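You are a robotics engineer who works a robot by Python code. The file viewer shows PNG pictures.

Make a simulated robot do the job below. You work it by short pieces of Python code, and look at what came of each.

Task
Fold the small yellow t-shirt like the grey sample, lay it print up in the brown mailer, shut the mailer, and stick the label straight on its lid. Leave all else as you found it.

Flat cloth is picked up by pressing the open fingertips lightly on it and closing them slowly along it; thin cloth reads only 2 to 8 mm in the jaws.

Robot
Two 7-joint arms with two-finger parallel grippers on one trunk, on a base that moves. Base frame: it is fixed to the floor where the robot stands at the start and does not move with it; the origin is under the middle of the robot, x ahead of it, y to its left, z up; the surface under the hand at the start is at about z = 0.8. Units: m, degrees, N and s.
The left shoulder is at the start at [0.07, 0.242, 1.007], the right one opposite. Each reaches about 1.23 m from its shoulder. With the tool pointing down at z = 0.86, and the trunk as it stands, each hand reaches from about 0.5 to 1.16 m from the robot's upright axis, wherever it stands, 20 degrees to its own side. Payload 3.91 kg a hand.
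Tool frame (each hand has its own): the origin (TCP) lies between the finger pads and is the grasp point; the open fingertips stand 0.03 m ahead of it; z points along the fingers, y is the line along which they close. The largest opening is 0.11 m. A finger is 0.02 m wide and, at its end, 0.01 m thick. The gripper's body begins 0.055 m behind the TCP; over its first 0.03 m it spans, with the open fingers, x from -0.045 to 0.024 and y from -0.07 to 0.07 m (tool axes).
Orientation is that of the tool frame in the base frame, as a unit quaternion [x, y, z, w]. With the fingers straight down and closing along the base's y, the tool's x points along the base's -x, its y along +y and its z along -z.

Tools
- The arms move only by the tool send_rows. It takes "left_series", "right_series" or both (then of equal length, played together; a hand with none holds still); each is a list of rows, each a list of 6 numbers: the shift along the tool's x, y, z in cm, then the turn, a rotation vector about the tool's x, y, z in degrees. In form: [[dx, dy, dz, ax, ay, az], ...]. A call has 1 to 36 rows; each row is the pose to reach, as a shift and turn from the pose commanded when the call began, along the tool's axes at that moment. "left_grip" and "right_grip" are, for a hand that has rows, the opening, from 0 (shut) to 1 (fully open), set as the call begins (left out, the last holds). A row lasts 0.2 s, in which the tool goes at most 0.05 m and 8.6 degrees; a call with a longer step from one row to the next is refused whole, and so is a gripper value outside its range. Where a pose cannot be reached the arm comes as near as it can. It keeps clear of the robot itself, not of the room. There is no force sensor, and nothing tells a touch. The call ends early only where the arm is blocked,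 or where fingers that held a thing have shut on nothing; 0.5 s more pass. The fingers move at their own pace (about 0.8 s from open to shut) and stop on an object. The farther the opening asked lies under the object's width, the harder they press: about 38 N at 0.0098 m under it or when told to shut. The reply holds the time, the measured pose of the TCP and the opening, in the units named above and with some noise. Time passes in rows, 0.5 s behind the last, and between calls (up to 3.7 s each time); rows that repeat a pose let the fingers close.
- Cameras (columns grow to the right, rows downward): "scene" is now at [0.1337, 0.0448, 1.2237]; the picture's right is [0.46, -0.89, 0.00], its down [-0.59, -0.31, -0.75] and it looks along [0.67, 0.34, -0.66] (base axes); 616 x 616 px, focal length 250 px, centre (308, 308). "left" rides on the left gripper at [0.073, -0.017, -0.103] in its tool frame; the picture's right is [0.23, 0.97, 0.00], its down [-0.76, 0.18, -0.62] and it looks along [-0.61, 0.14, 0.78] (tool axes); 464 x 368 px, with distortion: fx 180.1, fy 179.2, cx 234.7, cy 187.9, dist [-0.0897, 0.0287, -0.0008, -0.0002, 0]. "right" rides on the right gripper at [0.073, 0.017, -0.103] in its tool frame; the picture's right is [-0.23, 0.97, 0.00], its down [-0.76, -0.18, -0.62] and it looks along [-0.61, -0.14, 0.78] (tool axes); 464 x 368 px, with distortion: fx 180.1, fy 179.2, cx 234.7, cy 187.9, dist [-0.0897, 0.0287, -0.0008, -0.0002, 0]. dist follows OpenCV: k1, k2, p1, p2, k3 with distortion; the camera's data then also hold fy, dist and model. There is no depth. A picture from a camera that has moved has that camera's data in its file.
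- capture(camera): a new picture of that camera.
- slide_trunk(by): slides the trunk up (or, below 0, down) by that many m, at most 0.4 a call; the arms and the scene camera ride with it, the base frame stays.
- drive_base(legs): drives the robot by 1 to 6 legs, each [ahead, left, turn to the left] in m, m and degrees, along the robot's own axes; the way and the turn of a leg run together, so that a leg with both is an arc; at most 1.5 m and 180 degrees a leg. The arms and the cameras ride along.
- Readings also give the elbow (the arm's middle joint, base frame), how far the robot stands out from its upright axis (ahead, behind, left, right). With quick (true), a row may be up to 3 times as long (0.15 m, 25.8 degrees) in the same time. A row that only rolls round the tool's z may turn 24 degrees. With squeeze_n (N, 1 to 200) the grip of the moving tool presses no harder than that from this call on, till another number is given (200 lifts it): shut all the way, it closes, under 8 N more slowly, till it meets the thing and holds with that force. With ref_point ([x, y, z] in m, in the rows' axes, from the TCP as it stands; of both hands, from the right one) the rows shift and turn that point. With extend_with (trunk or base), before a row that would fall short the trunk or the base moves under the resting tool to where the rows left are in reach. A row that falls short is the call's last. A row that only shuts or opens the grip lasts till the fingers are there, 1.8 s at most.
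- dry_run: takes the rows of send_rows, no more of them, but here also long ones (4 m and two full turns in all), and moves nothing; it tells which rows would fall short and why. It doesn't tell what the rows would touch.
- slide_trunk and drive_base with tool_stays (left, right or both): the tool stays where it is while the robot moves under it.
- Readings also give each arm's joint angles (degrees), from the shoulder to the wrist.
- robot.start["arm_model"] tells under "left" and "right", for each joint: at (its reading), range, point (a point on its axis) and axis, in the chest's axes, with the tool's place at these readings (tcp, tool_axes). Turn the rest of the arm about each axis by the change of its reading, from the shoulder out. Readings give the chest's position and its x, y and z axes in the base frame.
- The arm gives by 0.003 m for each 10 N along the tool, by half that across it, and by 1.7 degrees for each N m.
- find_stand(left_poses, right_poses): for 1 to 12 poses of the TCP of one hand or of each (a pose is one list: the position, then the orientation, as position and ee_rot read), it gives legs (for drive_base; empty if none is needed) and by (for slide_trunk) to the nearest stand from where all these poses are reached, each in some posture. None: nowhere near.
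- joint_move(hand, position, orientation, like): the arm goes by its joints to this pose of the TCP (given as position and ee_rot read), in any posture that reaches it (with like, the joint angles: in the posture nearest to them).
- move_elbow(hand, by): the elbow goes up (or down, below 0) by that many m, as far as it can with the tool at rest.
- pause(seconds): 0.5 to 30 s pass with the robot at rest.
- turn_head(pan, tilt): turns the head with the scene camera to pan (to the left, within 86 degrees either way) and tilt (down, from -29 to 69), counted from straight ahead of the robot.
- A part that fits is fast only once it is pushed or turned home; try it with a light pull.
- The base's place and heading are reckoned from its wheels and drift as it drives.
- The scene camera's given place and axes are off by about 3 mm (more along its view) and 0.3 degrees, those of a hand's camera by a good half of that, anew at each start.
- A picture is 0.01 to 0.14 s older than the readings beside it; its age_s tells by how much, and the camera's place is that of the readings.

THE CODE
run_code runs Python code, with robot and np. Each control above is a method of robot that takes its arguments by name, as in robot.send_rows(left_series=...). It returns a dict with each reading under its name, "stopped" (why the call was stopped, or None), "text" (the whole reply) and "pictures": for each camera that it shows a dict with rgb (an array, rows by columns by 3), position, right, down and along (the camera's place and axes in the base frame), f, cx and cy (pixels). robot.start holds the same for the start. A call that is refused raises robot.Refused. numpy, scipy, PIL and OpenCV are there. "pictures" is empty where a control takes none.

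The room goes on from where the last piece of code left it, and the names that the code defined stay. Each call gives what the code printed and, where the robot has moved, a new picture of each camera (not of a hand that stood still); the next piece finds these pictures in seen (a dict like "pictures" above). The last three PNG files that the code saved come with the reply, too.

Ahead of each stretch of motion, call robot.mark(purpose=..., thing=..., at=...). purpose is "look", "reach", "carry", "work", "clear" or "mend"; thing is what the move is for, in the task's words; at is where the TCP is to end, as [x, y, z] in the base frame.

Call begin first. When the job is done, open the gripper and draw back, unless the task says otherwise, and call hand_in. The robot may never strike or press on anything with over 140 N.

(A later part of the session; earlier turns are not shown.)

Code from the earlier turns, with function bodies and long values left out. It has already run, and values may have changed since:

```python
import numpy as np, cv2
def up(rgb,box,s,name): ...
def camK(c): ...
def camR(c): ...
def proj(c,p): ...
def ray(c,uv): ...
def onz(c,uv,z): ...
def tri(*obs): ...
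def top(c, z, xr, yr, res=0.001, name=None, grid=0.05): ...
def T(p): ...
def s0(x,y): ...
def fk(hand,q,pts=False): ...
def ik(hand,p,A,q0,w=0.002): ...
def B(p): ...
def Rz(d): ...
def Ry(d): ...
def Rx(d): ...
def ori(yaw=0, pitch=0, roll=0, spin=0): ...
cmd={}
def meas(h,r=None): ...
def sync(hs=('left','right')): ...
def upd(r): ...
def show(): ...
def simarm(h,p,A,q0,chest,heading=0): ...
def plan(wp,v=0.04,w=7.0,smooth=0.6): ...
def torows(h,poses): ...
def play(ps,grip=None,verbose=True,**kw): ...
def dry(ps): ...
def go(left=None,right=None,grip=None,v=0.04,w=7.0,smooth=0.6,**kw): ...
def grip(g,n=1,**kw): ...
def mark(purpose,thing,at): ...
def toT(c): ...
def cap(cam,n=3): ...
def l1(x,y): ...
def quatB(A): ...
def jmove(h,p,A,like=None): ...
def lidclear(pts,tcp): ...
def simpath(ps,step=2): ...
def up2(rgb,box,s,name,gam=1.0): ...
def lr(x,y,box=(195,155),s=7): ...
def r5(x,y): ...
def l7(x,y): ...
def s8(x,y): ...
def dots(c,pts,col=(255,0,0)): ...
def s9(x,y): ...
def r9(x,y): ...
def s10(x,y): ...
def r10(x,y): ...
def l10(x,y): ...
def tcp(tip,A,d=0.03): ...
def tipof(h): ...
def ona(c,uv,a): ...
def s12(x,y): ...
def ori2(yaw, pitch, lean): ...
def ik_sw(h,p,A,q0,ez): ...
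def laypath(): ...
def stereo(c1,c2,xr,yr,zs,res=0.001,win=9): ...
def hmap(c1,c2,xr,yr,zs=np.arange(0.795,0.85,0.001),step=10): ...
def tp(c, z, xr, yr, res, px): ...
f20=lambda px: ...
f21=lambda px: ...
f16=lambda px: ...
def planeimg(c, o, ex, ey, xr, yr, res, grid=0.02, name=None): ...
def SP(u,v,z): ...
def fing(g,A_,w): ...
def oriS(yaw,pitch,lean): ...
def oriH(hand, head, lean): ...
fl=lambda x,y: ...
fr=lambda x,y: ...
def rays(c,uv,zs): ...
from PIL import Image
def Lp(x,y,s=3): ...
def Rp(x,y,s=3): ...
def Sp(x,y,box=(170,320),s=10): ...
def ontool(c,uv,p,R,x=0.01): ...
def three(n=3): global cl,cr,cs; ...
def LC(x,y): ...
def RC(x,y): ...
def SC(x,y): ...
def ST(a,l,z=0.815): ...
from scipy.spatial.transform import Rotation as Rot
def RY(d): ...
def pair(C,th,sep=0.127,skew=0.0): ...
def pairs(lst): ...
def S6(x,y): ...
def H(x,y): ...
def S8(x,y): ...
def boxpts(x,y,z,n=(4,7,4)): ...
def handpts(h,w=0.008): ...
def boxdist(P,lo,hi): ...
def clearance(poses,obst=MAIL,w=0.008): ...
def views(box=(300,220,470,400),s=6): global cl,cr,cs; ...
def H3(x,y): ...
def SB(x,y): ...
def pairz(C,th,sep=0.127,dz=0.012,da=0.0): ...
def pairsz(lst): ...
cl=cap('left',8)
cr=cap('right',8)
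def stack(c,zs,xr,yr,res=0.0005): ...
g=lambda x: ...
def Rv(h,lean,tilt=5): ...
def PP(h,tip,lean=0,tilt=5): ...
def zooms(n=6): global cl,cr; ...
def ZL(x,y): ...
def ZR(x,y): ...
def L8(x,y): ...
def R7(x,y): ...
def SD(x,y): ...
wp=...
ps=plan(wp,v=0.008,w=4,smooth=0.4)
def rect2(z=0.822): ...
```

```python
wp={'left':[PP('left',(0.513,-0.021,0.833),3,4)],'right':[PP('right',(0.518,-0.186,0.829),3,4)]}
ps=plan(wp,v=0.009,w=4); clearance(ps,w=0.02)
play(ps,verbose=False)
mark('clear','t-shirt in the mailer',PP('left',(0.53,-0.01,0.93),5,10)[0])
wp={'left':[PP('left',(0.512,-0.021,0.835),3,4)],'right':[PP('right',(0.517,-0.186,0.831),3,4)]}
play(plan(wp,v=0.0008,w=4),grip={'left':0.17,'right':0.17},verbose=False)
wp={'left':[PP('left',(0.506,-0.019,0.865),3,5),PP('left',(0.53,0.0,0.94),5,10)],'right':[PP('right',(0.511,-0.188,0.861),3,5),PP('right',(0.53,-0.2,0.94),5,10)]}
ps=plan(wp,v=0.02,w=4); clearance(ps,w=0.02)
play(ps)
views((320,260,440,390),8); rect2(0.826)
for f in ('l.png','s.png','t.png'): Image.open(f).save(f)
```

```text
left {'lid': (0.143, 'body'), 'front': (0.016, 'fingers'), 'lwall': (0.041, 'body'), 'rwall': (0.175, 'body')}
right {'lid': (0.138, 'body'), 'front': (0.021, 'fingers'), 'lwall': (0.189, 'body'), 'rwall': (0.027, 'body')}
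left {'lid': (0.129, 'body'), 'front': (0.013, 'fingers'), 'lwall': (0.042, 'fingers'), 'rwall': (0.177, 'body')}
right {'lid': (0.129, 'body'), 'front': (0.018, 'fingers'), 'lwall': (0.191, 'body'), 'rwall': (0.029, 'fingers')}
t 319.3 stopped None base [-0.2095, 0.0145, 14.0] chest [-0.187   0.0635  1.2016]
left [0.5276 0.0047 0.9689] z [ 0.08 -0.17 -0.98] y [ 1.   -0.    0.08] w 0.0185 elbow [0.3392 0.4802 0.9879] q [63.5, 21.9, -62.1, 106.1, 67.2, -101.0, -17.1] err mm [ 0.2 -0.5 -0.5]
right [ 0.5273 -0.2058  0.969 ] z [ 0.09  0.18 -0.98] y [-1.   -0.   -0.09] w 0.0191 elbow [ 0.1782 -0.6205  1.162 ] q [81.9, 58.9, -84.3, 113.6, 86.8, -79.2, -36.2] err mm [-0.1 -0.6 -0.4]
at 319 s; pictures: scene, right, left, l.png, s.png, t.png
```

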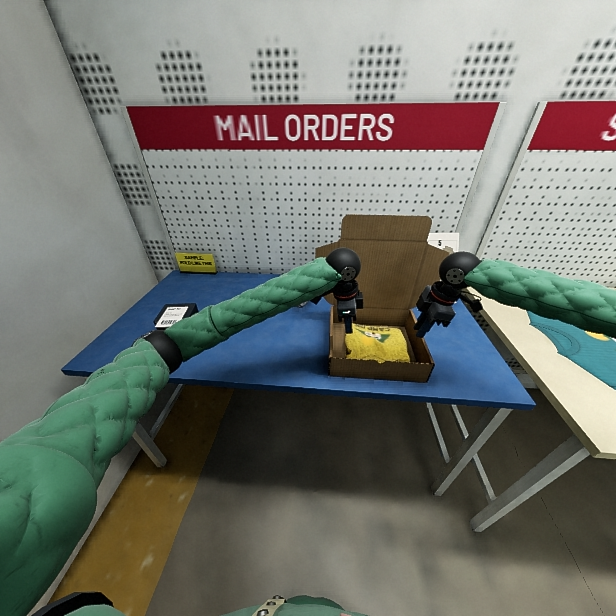

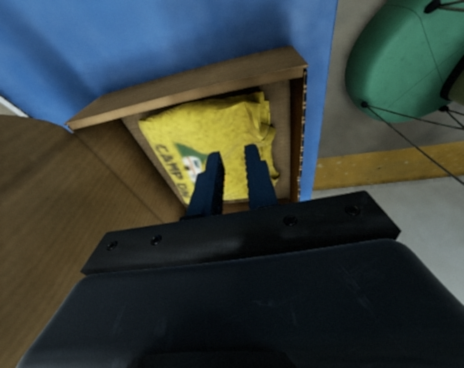

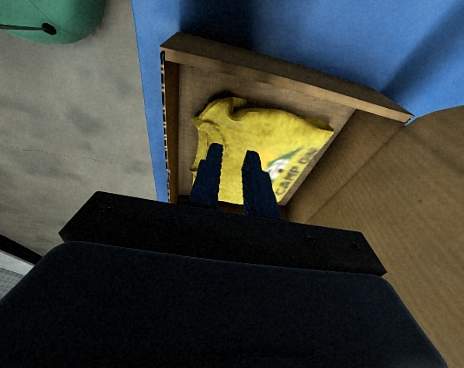

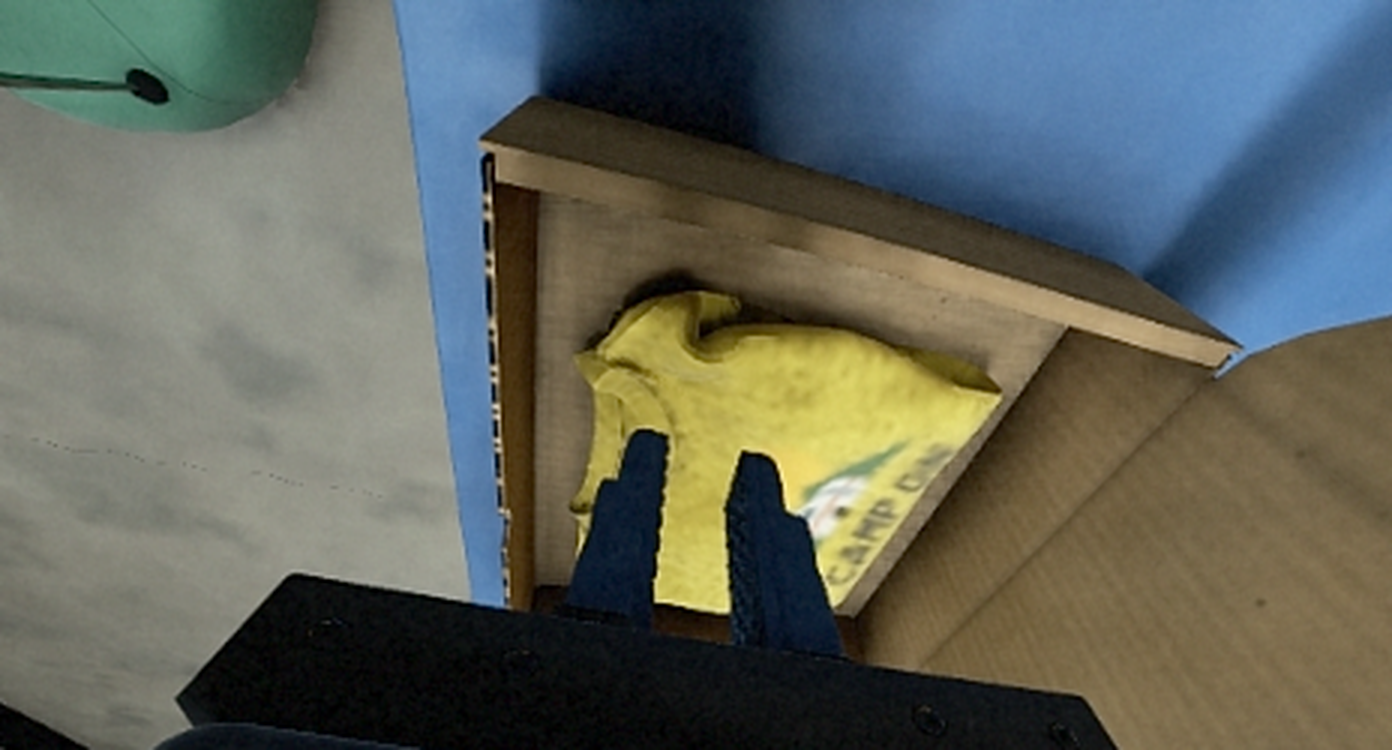

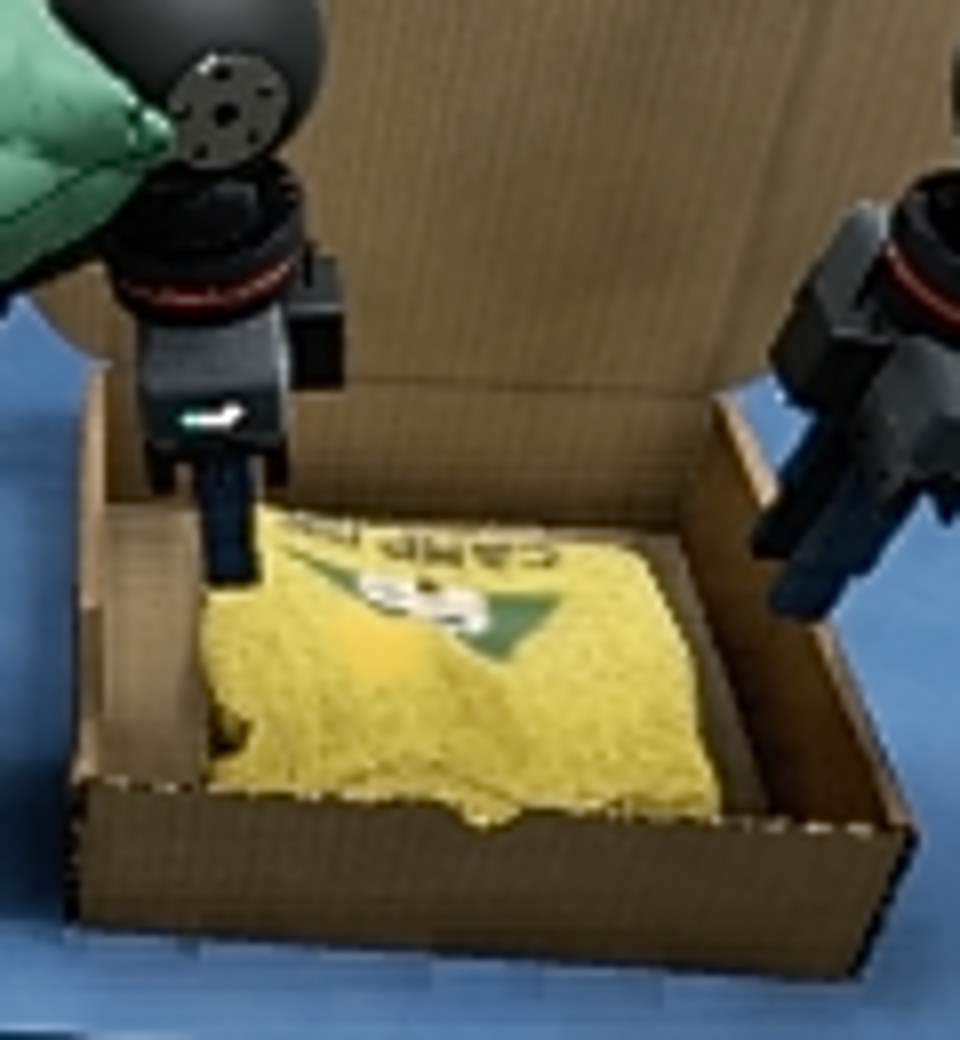

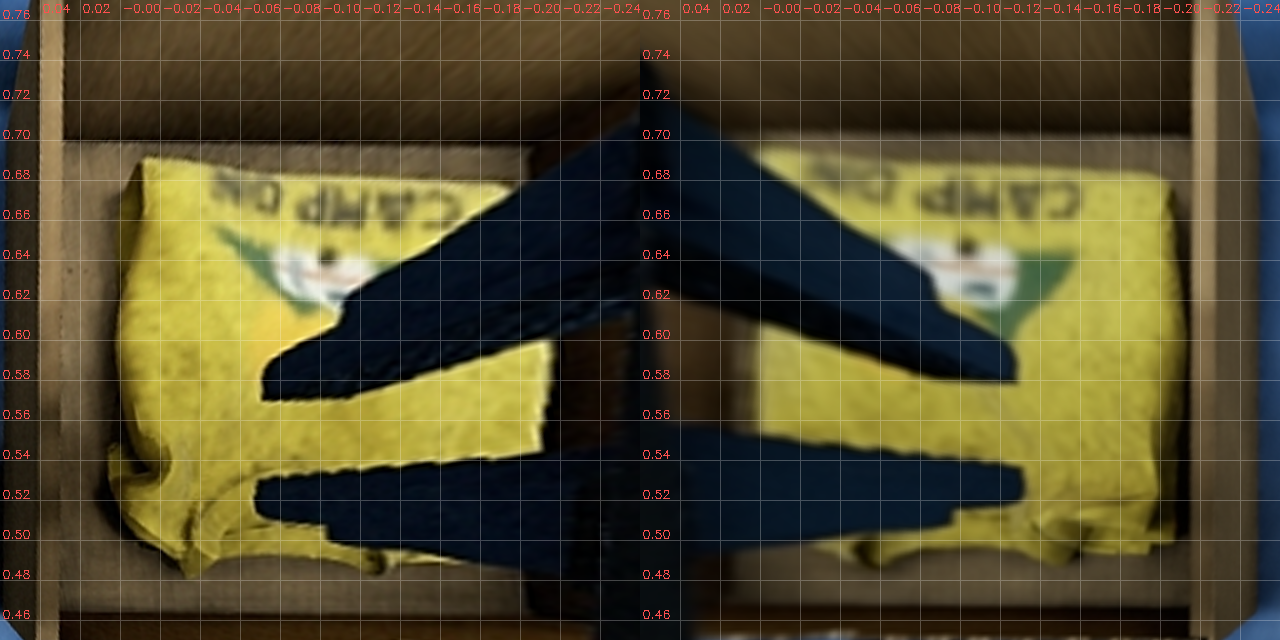

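```python
cl=cap('left',8); cr=cap('right',8); cs=cap('scene',6)
g=lambda x:(255*(x/255.)**0.75).clip(0,255).astype(np.uint8)
Image.fromarray(g(cl['rgb'][80:220,180:340])).resize((160*7,140*7),Image.BICUBIC).save('l.png')
Image.fromarray(g(cr['rgb'][80:220,130:290])).resize((160*7,140*7),Image.BICUBIC).save('r.png')
def RT(c,a,l,z): return tuple(np.ravel(proj(c,np.array([a,l,z])))[:2])
print('wheel',tri((cl,RT(cl,0.642,-0.103,0.826)),(cr,RT(cr,0.646,-0.103,0.826))))
print('L mountain tip',tri((cl,RT(cl,0.657,-0.048,0.826)),(cs,SD(285,550))))
print('L neck side',tri((cl,RT(cl,0.481,-0.035,0.826)),(cr,RT(cr,0.486,-0.056,0.826))))
print('R neck side',tri((cl,RT(cl,0.483,-0.13,0.826)),(cr,RT(cr,0.487,-0.15,0.826))))
print('notch',tri((cl,H3(703,352)),(cs,SD(240,738))))
print('fold L',tri((cl,H3(1000,396)),(cr,RT(cr,0.695,0.003,0.826))))
```

```text
wheel (array([ 0.64396331, -0.10375785,  0.82604584]), [0.001715114573422773, 0.0017151145734226705])
L mountain tip (array([ 0.64053937, -0.03334396,  0.85386584]), [0.002390149801124657, 0.002390149801124576])
L neck side (array([ 0.4824507 , -0.04218958,  0.81294117]), [0.0026615497463088698, 0.002661549746308937])
R neck side (array([ 0.48406964, -0.14198439,  0.81349189]), [0.002129846167418937, 0.002129846167418751])
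notch (array([ 0.5347958 , -0.01109662,  0.84519396]), [0.0002445068975385841, 0.0002445068975385522])
fold L (array([ 0.68600672, -0.00866713,  0.8338545 ]), [0.0018661874471116488, 0.0018661874471115666])
at 319 s; pictures: l.png, r.png
```

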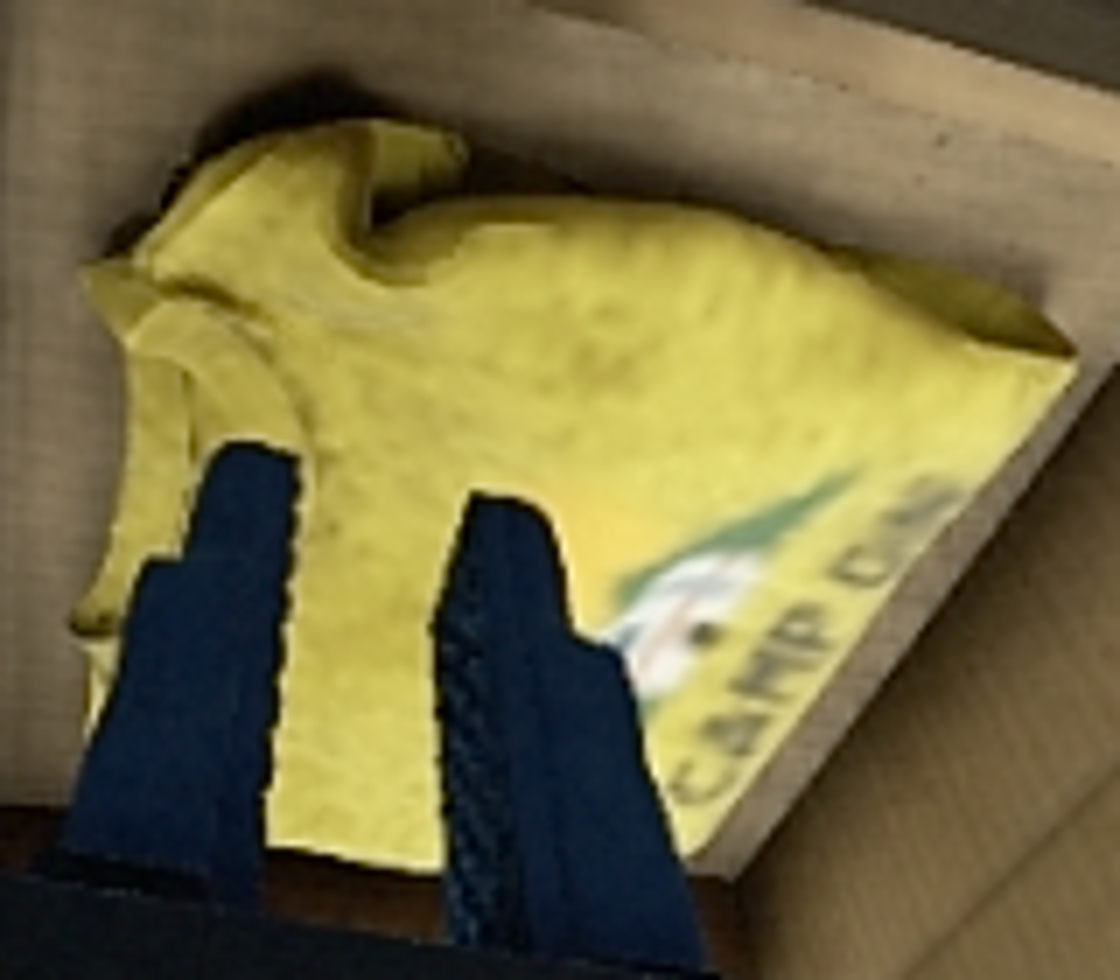

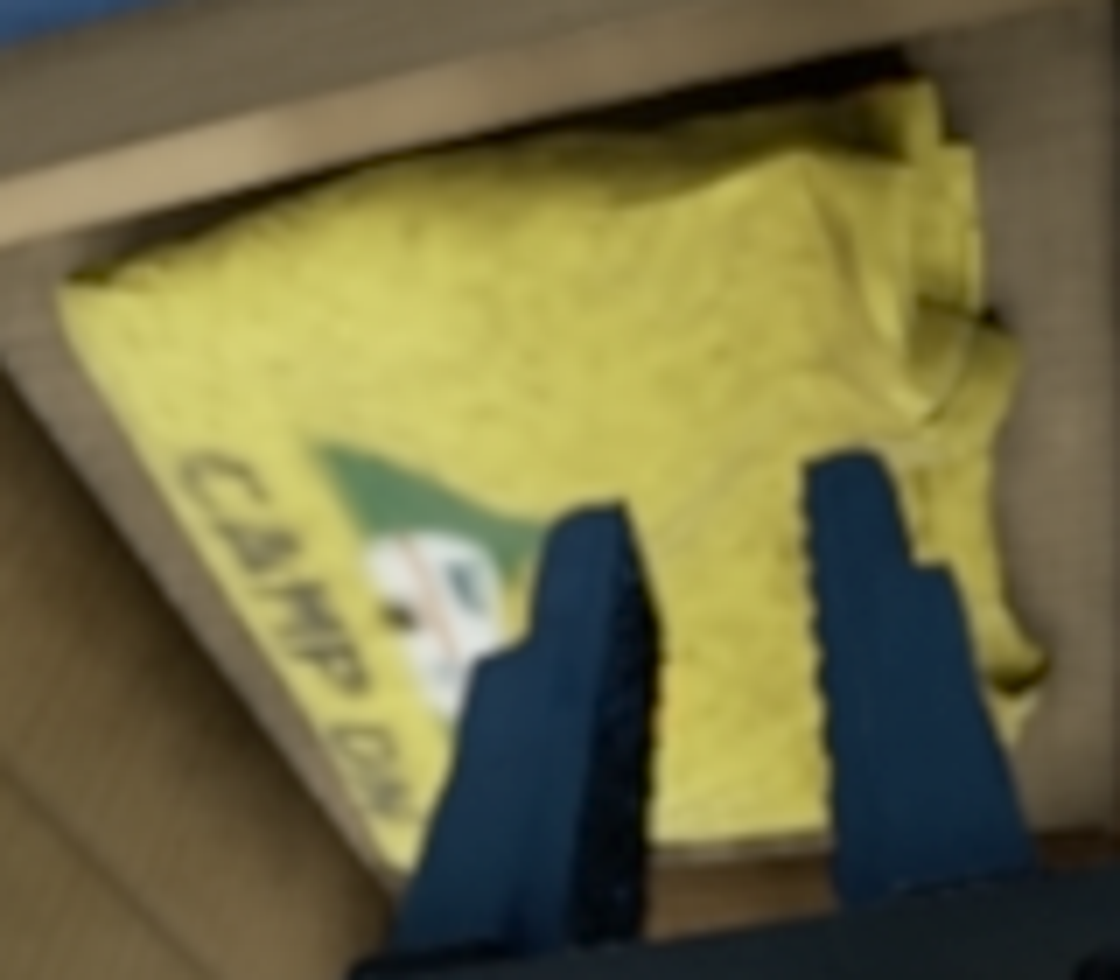

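```python
cs_pre,cl_pre,cr_pre=cs,cl,cr
mark('work','t-shirt (pat the left side flat)',PP('left',(0.595,-0.03,0.818),0,4)[0])
wp={'left':[PP('left',(0.59,-0.027,0.875),0,4),PP('left',(0.595,-0.03,0.85),0,4)]}
ps=plan(wp,v=0.022,w=4); clearance(ps,w=0.05)
play(ps,grip={'left':0.42},verbose=False)
wp={'left':[PP('left',(0.595,-0.031,0.8175),0,4)]}
ps=plan(wp,v=0.009,w=4); clearance(ps,w=0.05)
play(ps)
crp=cap('right',4); clp=cap('left',4)
mark('clear','t-shirt in the mailer',PP('left',(0.57,0.0,0.94),3,10)[0])
wp={'left':[PP('left',(0.595,-0.031,0.86),0,4),PP('left',(0.57,0.01,0.95),3,10)]}
play(plan(wp,v=0.022,w=4))
views((320,260,440,390),8)
Image.fromarray(np.hstack([g(cr_pre['rgb'][80:220,130:290]),g(crp['rgb'][80:220,130:290]),g(cr['rgb'][80:220,130:290])])).resize((480*3,140*3),Image.BICUBIC).save('r.png')
for f in ('l.png','s.png'): Image.open(f).save(f)
```

```text
Traceback (most recent call last):
  File "code145", line 2, in <module>
    mark('work','t-shirt (pat the left side flat)',PP('left',(0.595,-0.03,0.818),0,4)[0])
    ~~~~^^^^^^^^^^^^^^^^^^^^^^^^^^^^^^^^^^^^^^^^^^^^^^^^^^^^^^^^^^^^^^^^^^^^^^^^^^^^^^^^^
  File "code8", line 49, in mark
    def mark(purpose,thing,at): robot.mark(purpose=purpose,thing=thing,at=[float(x) for x in B(at)])
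                                                                                             ~^^^^
  File "code7", line 3, in B
    def B(p): return RT@np.array(p,float)
                     ~~^~~~~~~~~~~~~~~~~~
ValueError: matmul: Input operand 0 does not have enough dimensions (has 0, gufunc core with signature (n?,k),(k,m?)->(n?,m?) requires 1)
at 319 s; pictures: none, as the robot has not moved
```

```python
RTp=RT
RT=Rot.from_euler('z',14,degrees=True).as_matrix()
import types
mine={'H','g','R0','R7','AL','AR','ST','SC','LC','RC','P','S6','S8','L8','PP','RY','RT','Lp','Rp','Sp','SB','SD','ZL','ZR','H3','three','views','zooms','pair','pairs','stack','lay','rel','wp','zl','c0','carry','Rv','rows','ims','zs','A','Aq','pL','RL','f','Lw','Rw','clearance','boxpts','boxdist','MAIL','Rot'}
def names(code):
    s=set(code.co_names)
    for c in code.co_consts:
        if isinstance(c,types.CodeType): s|=names(c)
    return s
for k,v in list(globals().items()):
    if isinstance(v,types.FunctionType) and v.__code__.co_filename.startswith('code') and int(v.__code__.co_filename[4:])<88:
        u=names(v.__code__)&mine
        if u: print(k,v.__code__.co_filename,u)
c=cap('left',1); print(c['position'],cl['position']); print(meas('left')[0],cmd['left'][0])
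```

```text
proj code2 {'stack'}
top code2 {'stack'}
B code7 {'RT'}
meas code7 {'RT'}
plan code8 {'stack'}
toT code8 {'RT'}
quatB code15 {'RT'}
SP code69 {'H'}
[0.50240212 0.09333023 1.0572    ] [0.50240212 0.09333023 1.0572    ]
[0.52760913 0.00469939 0.9689    ] [0.52742505 0.00520945 0.96943181]
at 319 s; pictures: none, as the robot has not moved
```

```python
mark('work','t-shirt (pat the left side flat)',PP('left',(0.595,-0.03,0.818),0,4)[0])
wp={'left':[PP('left',(0.59,-0.027,0.875),0,4),PP('left',(0.595,-0.03,0.85),0,4)]}
ps=plan(wp,v=0.022,w=4); clearance(ps,w=0.05)
play(ps,grip={'left':0.42},verbose=False)
wp={'left':[PP('left',(0.595,-0.031,0.8175),0,4)]}
ps=plan(wp,v=0.009,w=4); clearance(ps,w=0.05)
play(ps)
crp=cap('right',4); clp=cap('left',4)
mark('clear','t-shirt in the mailer',PP('left',(0.57,0.01,0.95),3,10)[0])
wp={'left':[PP('left',(0.595,-0.031,0.86),0,4),PP('left',(0.57,0.01,0.95),3,10)]}
play(plan(wp,v=0.022,w=4))
views((320,260,440,390),8)
Image.fromarray(np.hstack([g(cr_pre['rgb'][80:220,130:290]),g(crp['rgb'][80:220,130:290]),g(cr['rgb'][80:220,130:290])])).resize((480*3,140*3),Image.BICUBIC).save('r.png')
for f in ('l.png','s.png'): Image.open(f).save(f)
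```

```text
left {'lid': (0.057, 'body'), 'front': (0.053, 'fingers'), 'lwall': (0.047, 'fingers'), 'rwall': (0.171, 'body')}
left {'lid': (0.057, 'body'), 'front': (0.058, 'body'), 'lwall': (0.043, 'body'), 'rwall': (0.163, 'body')}
t 322.7 stopped None base [-0.2095, 0.0146, 14.1] chest [-0.1871  0.063   1.2026]
left [ 0.5945 -0.0293  0.8482] z [-0.   -0.07 -1.  ] y [ 1.  0. -0.] w 0.0462 elbow [0.3461 0.4208 0.966 ] q [62.0, 15.6, -68.5, 88.5, 63.5, -97.0, -24.7] err mm [-0.5 -0.4  0.8]
right [ 0.5274 -0.2055  0.9696] z [ 0.09  0.17 -0.98] y [-1.   -0.   -0.09] w 0.0191 elbow [ 0.1794 -0.6198  1.163 ] q [81.9, 58.9, -84.3, 113.7, 86.8, -79.2, -36.2] err mm [-0.1 -0.3  0.2]
t 325.1 stopped None base [-0.2095, 0.0145, 14.1] chest [-0.187   0.0635  1.2017]
left [0.5685 0.0144 0.9792] z [ 0.05 -0.17 -0.98] y [ 1.   -0.    0.05] w 0.0465 elbow [0.3475 0.4761 1.005 ] q [65.5, 21.5, -61.6, 100.2, 69.8, -100.9, -21.2] err mm [ 0.  -0.8 -0.3]
right [ 0.5275 -0.2056  0.9695] z [ 0.09  0.18 -0.98] y [-1.   -0.   -0.09] w 0.0191 elbow [ 0.1782 -0.6205  1.162 ] q [81.9, 58.9, -84.3, 113.6, 86.9, -79.2, -36.3] err mm [ 0.1 -0.4  0.1]
at 325 s; pictures: scene, left, r.png, l.png, s.png
```

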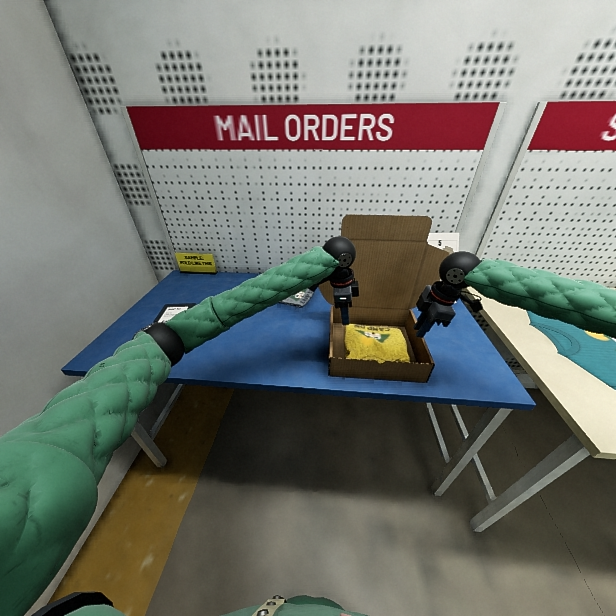

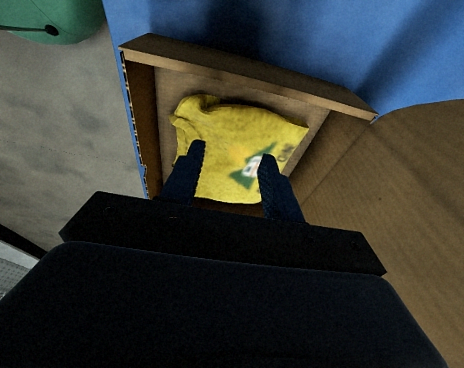

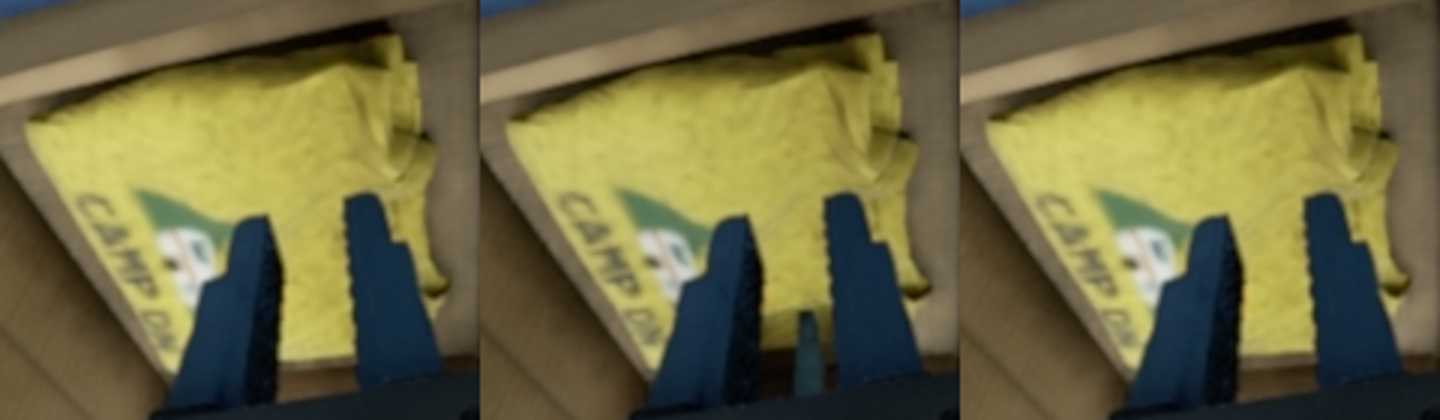

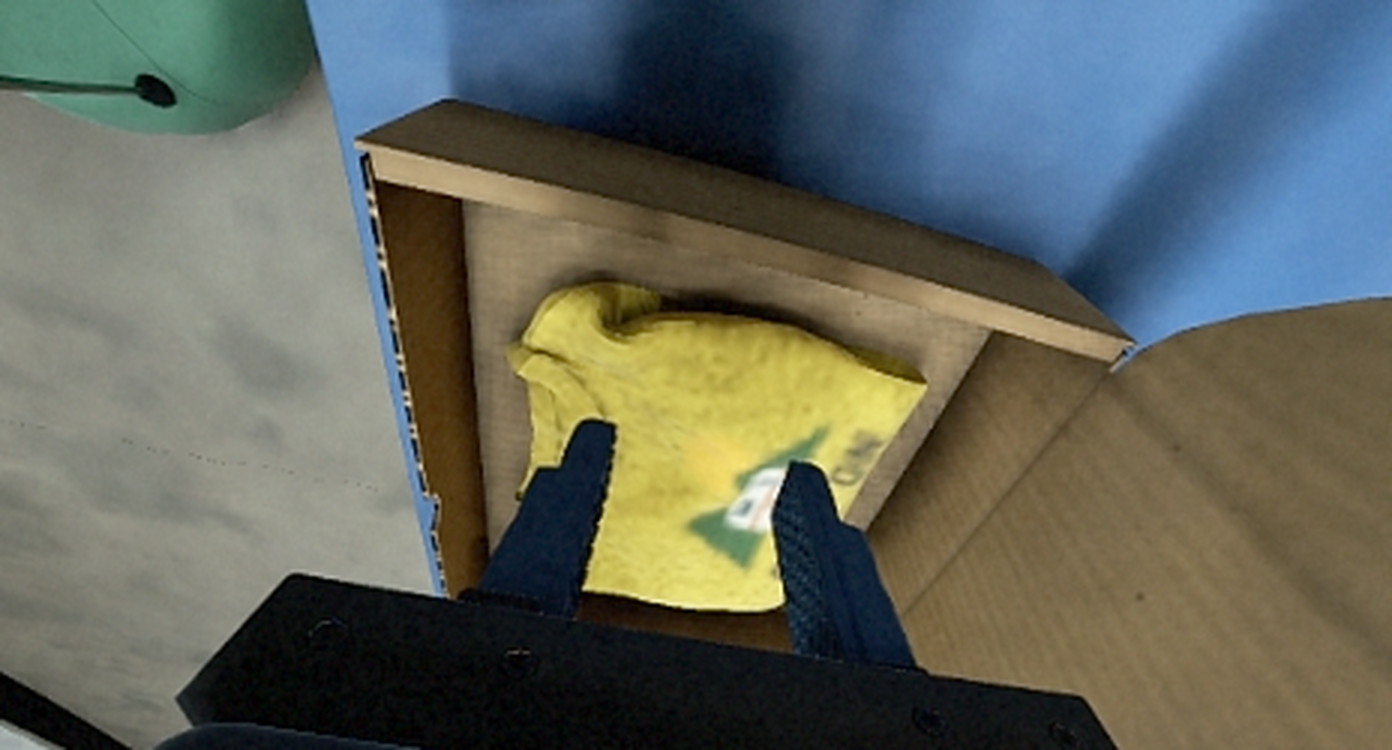

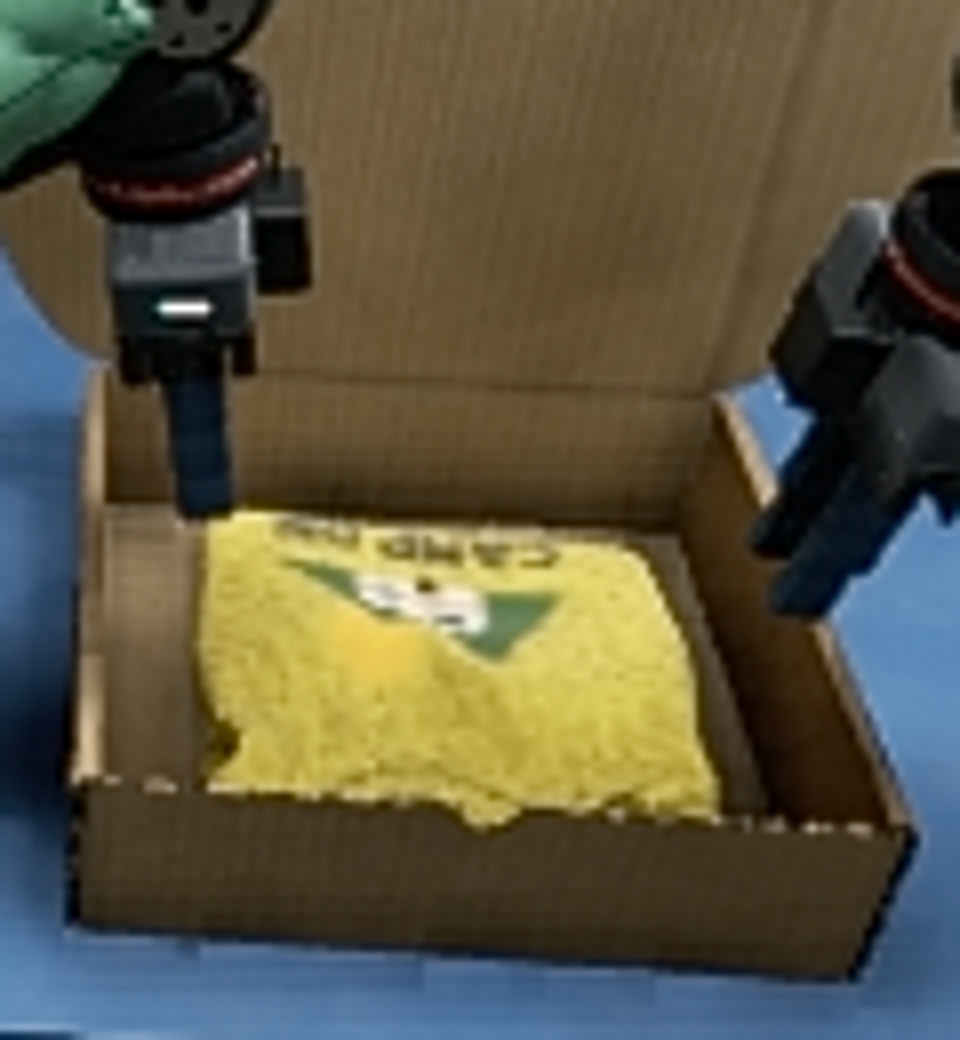

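```python
for xy in [(198,650),(205,780),(205,520),(698,680),(720,800),(640,548)]:
    print(xy,[np.round(onz(cs,SD(*xy),z),3) for z in (0.812,0.825,0.84)])
top(cl,0.82,(0.45,0.77),(-0.26,0.06),0.0005,'t1.png',0.02); top(cr,0.82,(0.45,0.77),(-0.26,0.06),0.0005,'t2.png',0.02)
Image.fromarray(np.hstack([np.array(Image.open('t1.png')),np.array(Image.open('t2.png'))])).save('t.png')
print(cl['position'],cr['position'],cs['position'])
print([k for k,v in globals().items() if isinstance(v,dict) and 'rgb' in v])
```

```text
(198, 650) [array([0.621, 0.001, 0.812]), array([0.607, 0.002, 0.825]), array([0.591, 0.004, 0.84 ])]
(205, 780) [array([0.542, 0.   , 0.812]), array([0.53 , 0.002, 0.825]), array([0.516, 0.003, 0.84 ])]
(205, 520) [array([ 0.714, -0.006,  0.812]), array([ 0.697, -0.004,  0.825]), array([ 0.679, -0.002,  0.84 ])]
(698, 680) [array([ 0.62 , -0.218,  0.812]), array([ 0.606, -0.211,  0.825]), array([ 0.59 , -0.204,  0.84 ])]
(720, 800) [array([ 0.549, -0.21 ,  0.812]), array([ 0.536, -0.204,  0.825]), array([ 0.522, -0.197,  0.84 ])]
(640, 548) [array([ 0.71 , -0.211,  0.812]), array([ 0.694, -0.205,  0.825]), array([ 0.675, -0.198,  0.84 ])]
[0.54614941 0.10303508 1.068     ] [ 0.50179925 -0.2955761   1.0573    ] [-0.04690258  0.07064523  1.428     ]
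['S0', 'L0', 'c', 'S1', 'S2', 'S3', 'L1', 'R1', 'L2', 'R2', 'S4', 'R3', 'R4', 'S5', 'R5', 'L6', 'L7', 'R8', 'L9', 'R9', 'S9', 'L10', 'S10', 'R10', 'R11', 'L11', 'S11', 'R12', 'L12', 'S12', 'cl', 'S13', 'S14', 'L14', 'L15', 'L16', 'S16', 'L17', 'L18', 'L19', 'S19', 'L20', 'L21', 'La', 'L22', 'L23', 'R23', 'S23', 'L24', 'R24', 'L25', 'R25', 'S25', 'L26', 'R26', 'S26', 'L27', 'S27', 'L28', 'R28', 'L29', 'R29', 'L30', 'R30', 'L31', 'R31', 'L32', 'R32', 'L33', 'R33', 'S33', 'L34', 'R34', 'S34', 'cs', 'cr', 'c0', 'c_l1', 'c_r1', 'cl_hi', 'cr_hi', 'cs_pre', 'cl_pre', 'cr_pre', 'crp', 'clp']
at 325 s; pictures: t1.png, t2.png, t.png
```

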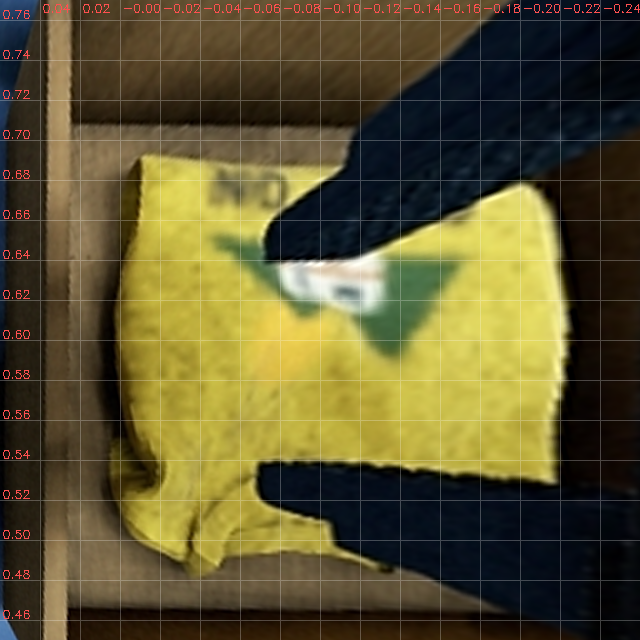

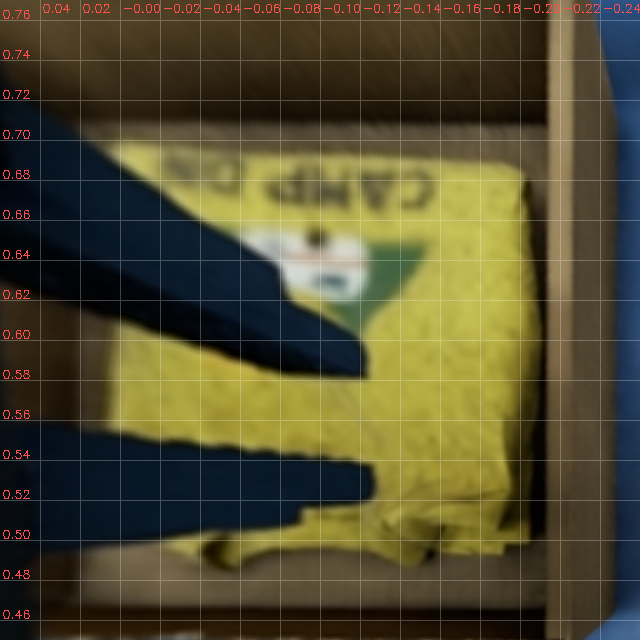

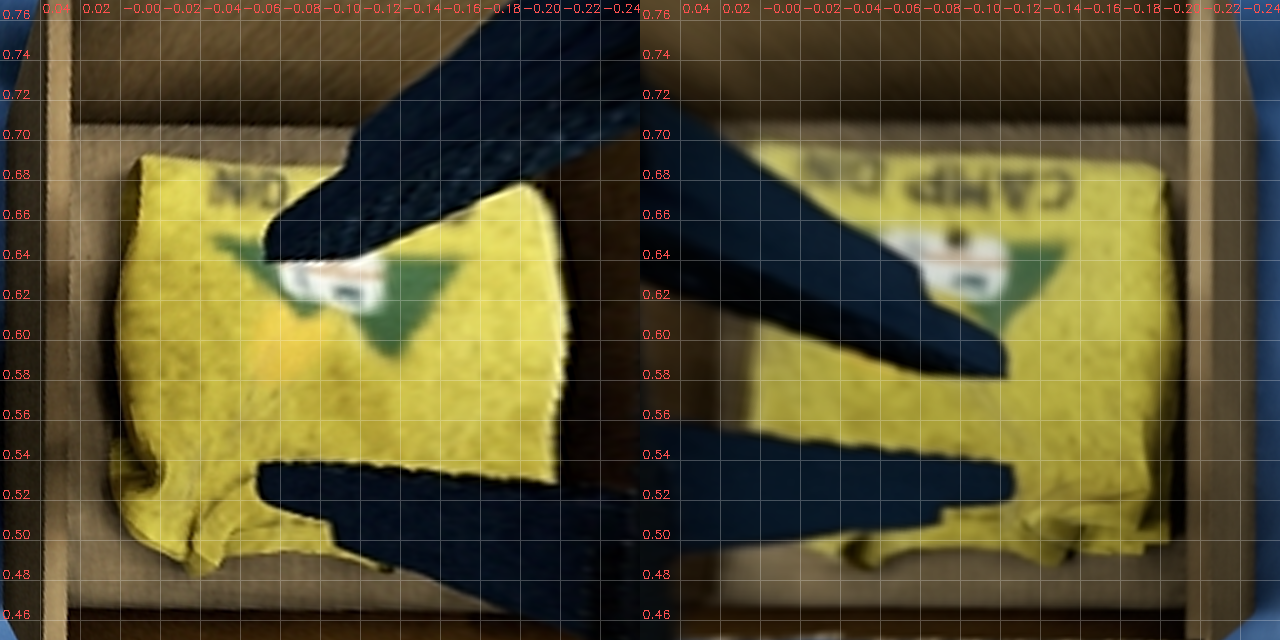

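```python
best=[]
for k,v in list(globals().items()):
    if isinstance(v,dict) and 'rgb' in v and k[0] in 'LRS' and k[1:].isdigit():
        try:
            pts=np.array([[0.80,0.17,0.815],[0.84,0.36,0.815],[1.005,0.31,0.815],[0.96,0.13,0.815]])
            uv=np.array([np.ravel(proj(v,p))[:2] for p in pts])
            h,w=v['rgb'].shape[:2]
            front=((pts-v['position'])@v['along']>0).all()
            if front and (uv[:,0]>0).all() and (uv[:,0]<w).all() and (uv[:,1]>0).all() and (uv[:,1]<(h if k[0]=='S' else 215)).all():
                area=0.5*abs(np.dot(uv[:,0],np.roll(uv[:,1],1))-np.dot(uv[:,1],np.roll(uv[:,0],1)))
                best.append((int(area),k,np.round(v['position'],2)))
        except Exception as e: pass
best.sort(key=lambda x:-x[0]); print(best[:10])
ims=[]
for ar,k,_ in best[:6]:
    top(globals()[k],0.815,(0.74,1.06),(0.08,0.40),0.0007,'tmp.png',0.02); ims.append(np.array(Image.open('tmp.png'))[:,:,:3])
Image.fromarray(np.vstack([np.hstack(ims[:3]),np.hstack(ims[3:6])])).save('t.png')
```

```text
[(7419, 'L19', array([0.71, 0.46, 1.1 ])), (7388, 'L20', array([0.71, 0.46, 1.1 ])), (3085, 'R5', array([0.53, 0.23, 1.43])), (2340, 'L11', array([0.47, 0.33, 1.41])), (2340, 'L12', array([0.47, 0.33, 1.41])), (2338, 'L10', array([0.47, 0.33, 1.41])), (1636, 'S2', array([0.12, 0.05, 1.23])), (1573, 'S3', array([0.12, 0.05, 1.43])), (1520, 'R25', array([0.35, 0.26, 0.91])), (1272, 'S0', array([0.14, 0.01, 1.22]))]
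at 325 s; pictures: tmp.png, t.png
```

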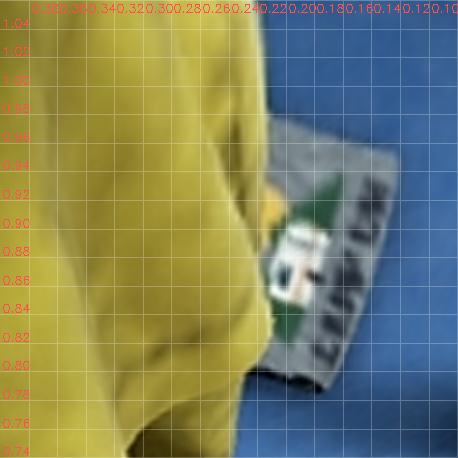

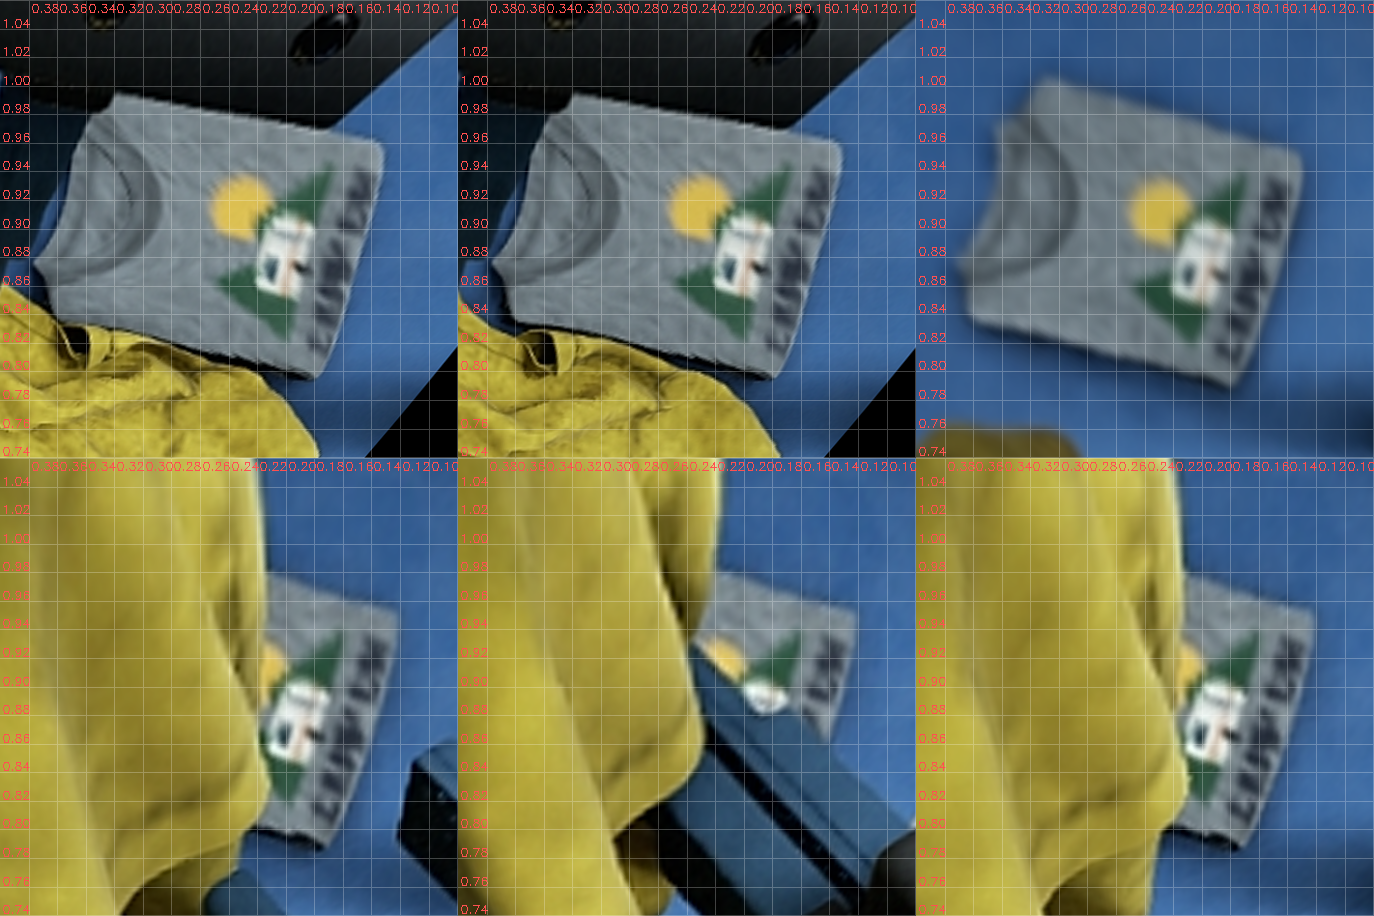

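```python
keys=['S14','S16','S19','S23','S25','S26','S27','S33']
ims=[]
for k in keys:
    top(globals()[k],0.808,(0.32,0.92),(0.02,0.68),0.0018,'tmp.png',0.1); im=Image.open('tmp.png').convert('RGB')
    from PIL import ImageDraw
    ImageDraw.Draw(im).text((10,20),k,fill=(255,255,255)); ims.append(np.array(im))
Image.fromarray(np.vstack([np.hstack(ims[:4]),np.hstack(ims[4:8])])).save('t.png')
keys=['L14','L15','L16','L17','L18','L21','La','L22','L23','R23','L24','R24']
ims=[]
for k in keys:
    top(globals()[k],0.808,(0.32,0.92),(0.02,0.68),0.0018,'tmp.png',0.1); im=Image.open('tmp.png').convert('RGB')
    ImageDraw.Draw(im).text((10,20),k,fill=(255,255,255)); ims.append(np.array(im))
Image.fromarray(np.vstack([np.hstack(ims[:4]),np.hstack(ims[4:8]),np.hstack(ims[8:12])])).save('l.png')
Image.open('t.png').save('t.png')
import os; os.remove('tmp.png')
```

```text
at 325 s; pictures: l.png, t.png
```

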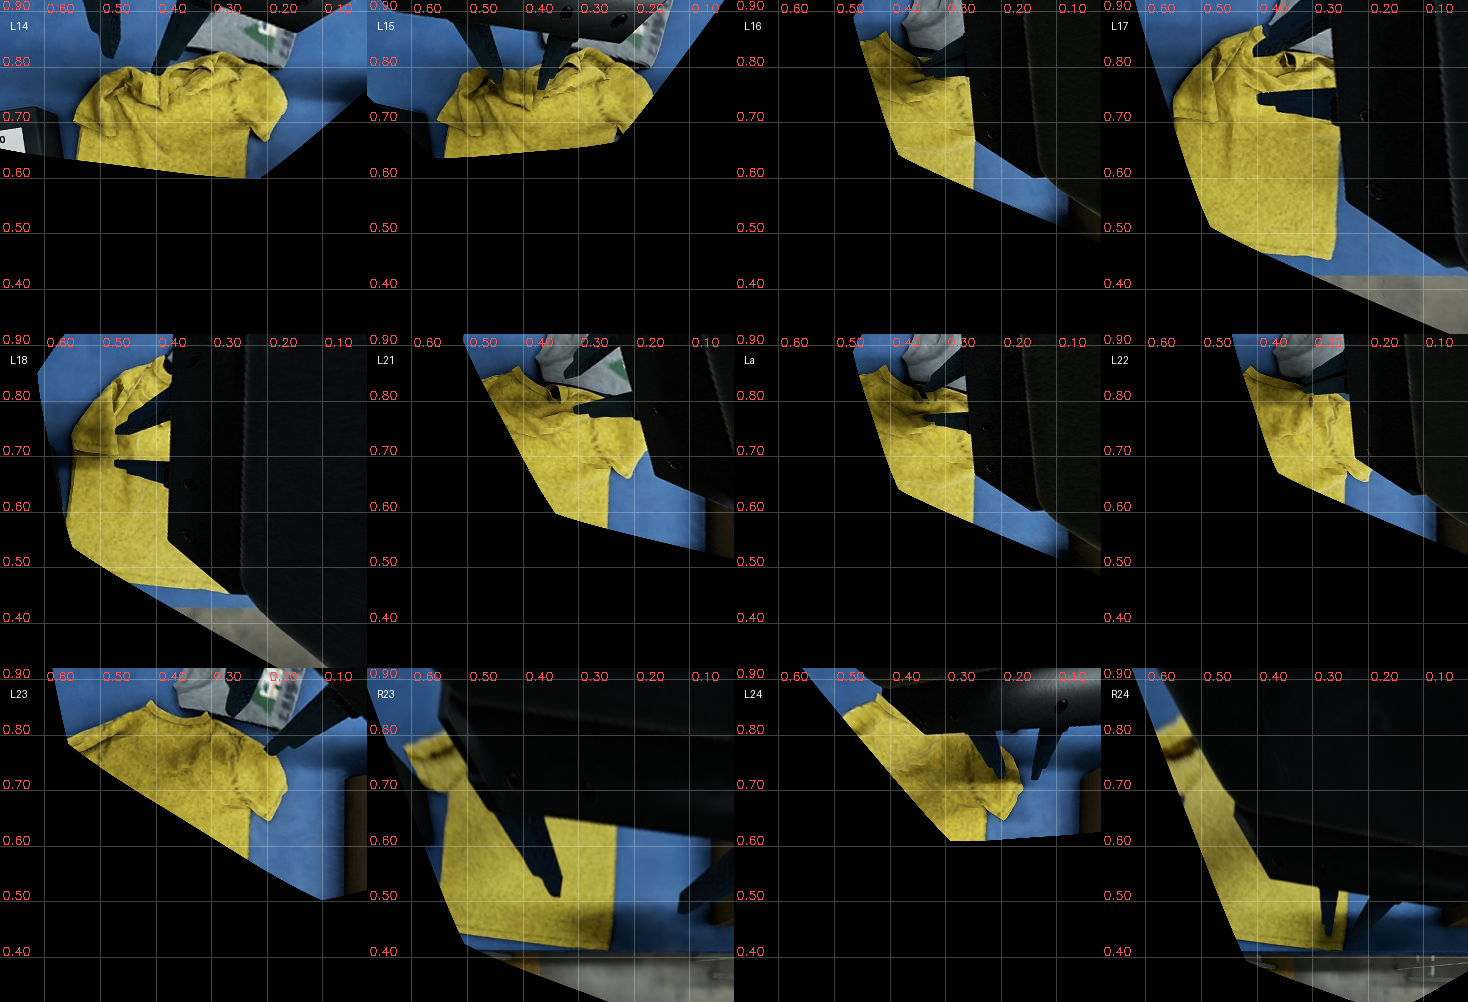

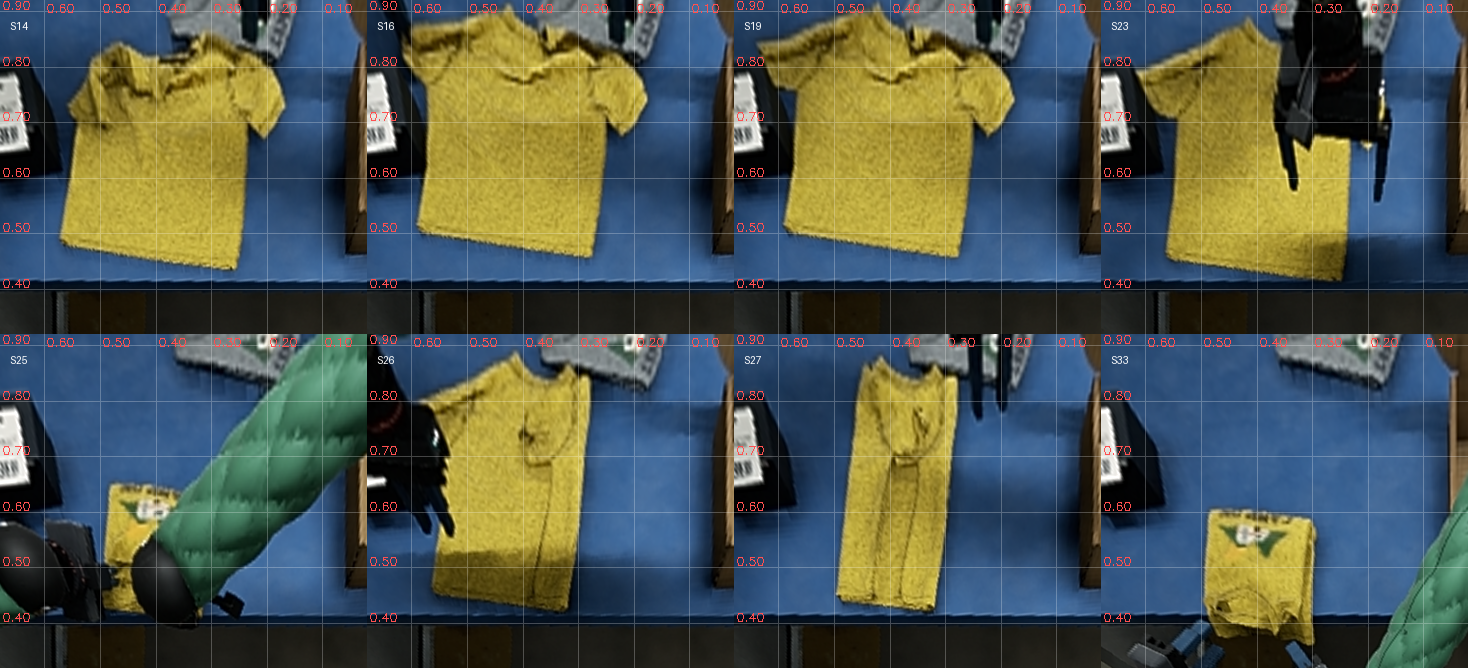

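```python
cl_hi,cr_hi=cl,cr
mark('mend','t-shirt shoulders (fold too wide, take it out to refold)',PP('left',(0.507,-0.023,0.822),-3,4)[0])
wp={'left':[PP('left',(0.52,-0.016,0.90),0,6),PP('left',(0.508,-0.022,0.858),-3,4)],
    'right':[PP('right',(0.519,-0.185,0.895),0,6),PP('right',(0.515,-0.176,0.853),-2,4)]}
ps=plan(wp,v=0.022,w=4); clearance(ps,w=0.036); r=dry(ps); print(r['text'][:60])
play(ps,grip={'left':0.33,'right':0.33})
zooms()
```

```text
left {'lid': (0.089, 'body'), 'front': (0.008, 'fingers'), 'lwall': (0.045, 'fingers'), 'rwall': (0.179, 'body')}
right {'lid': (0.129, 'body'), 'front': (0.014, 'fingers'), 'lwall': (0.184, 'body'), 'rwall': (0.037, 'fingers')}
dry: 8 rows; every row is in reach
every row is in reach
t 327.2 stopped None base [-0.2095, 0.0146, 14.1] chest [-0.187   0.0636  1.2012]
left [ 0.5089 -0.0197  0.8873] z [-0.06 -0.07 -1.  ] y [ 1.   -0.   -0.06] w 0.0363 elbow [0.3439 0.4574 0.982 ] q [63.7, 19.7, -70.6, 101.0, 70.7, -100.2, -15.0] err mm [-0.7  0.2 -0.6]
right [ 0.5154 -0.1785  0.8832] z [-0.03  0.07 -1.  ] y [-1.    0.    0.04] w 0.036 elbow [ 0.2148 -0.5894  1.134 ] q [78.8, 53.6, -89.4, 110.9, 84.2, -81.8, -32.5] err mm [-0.6 -0.4  0.3]
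at 327 s; pictures: scene, right, left, l.png, r.png
```

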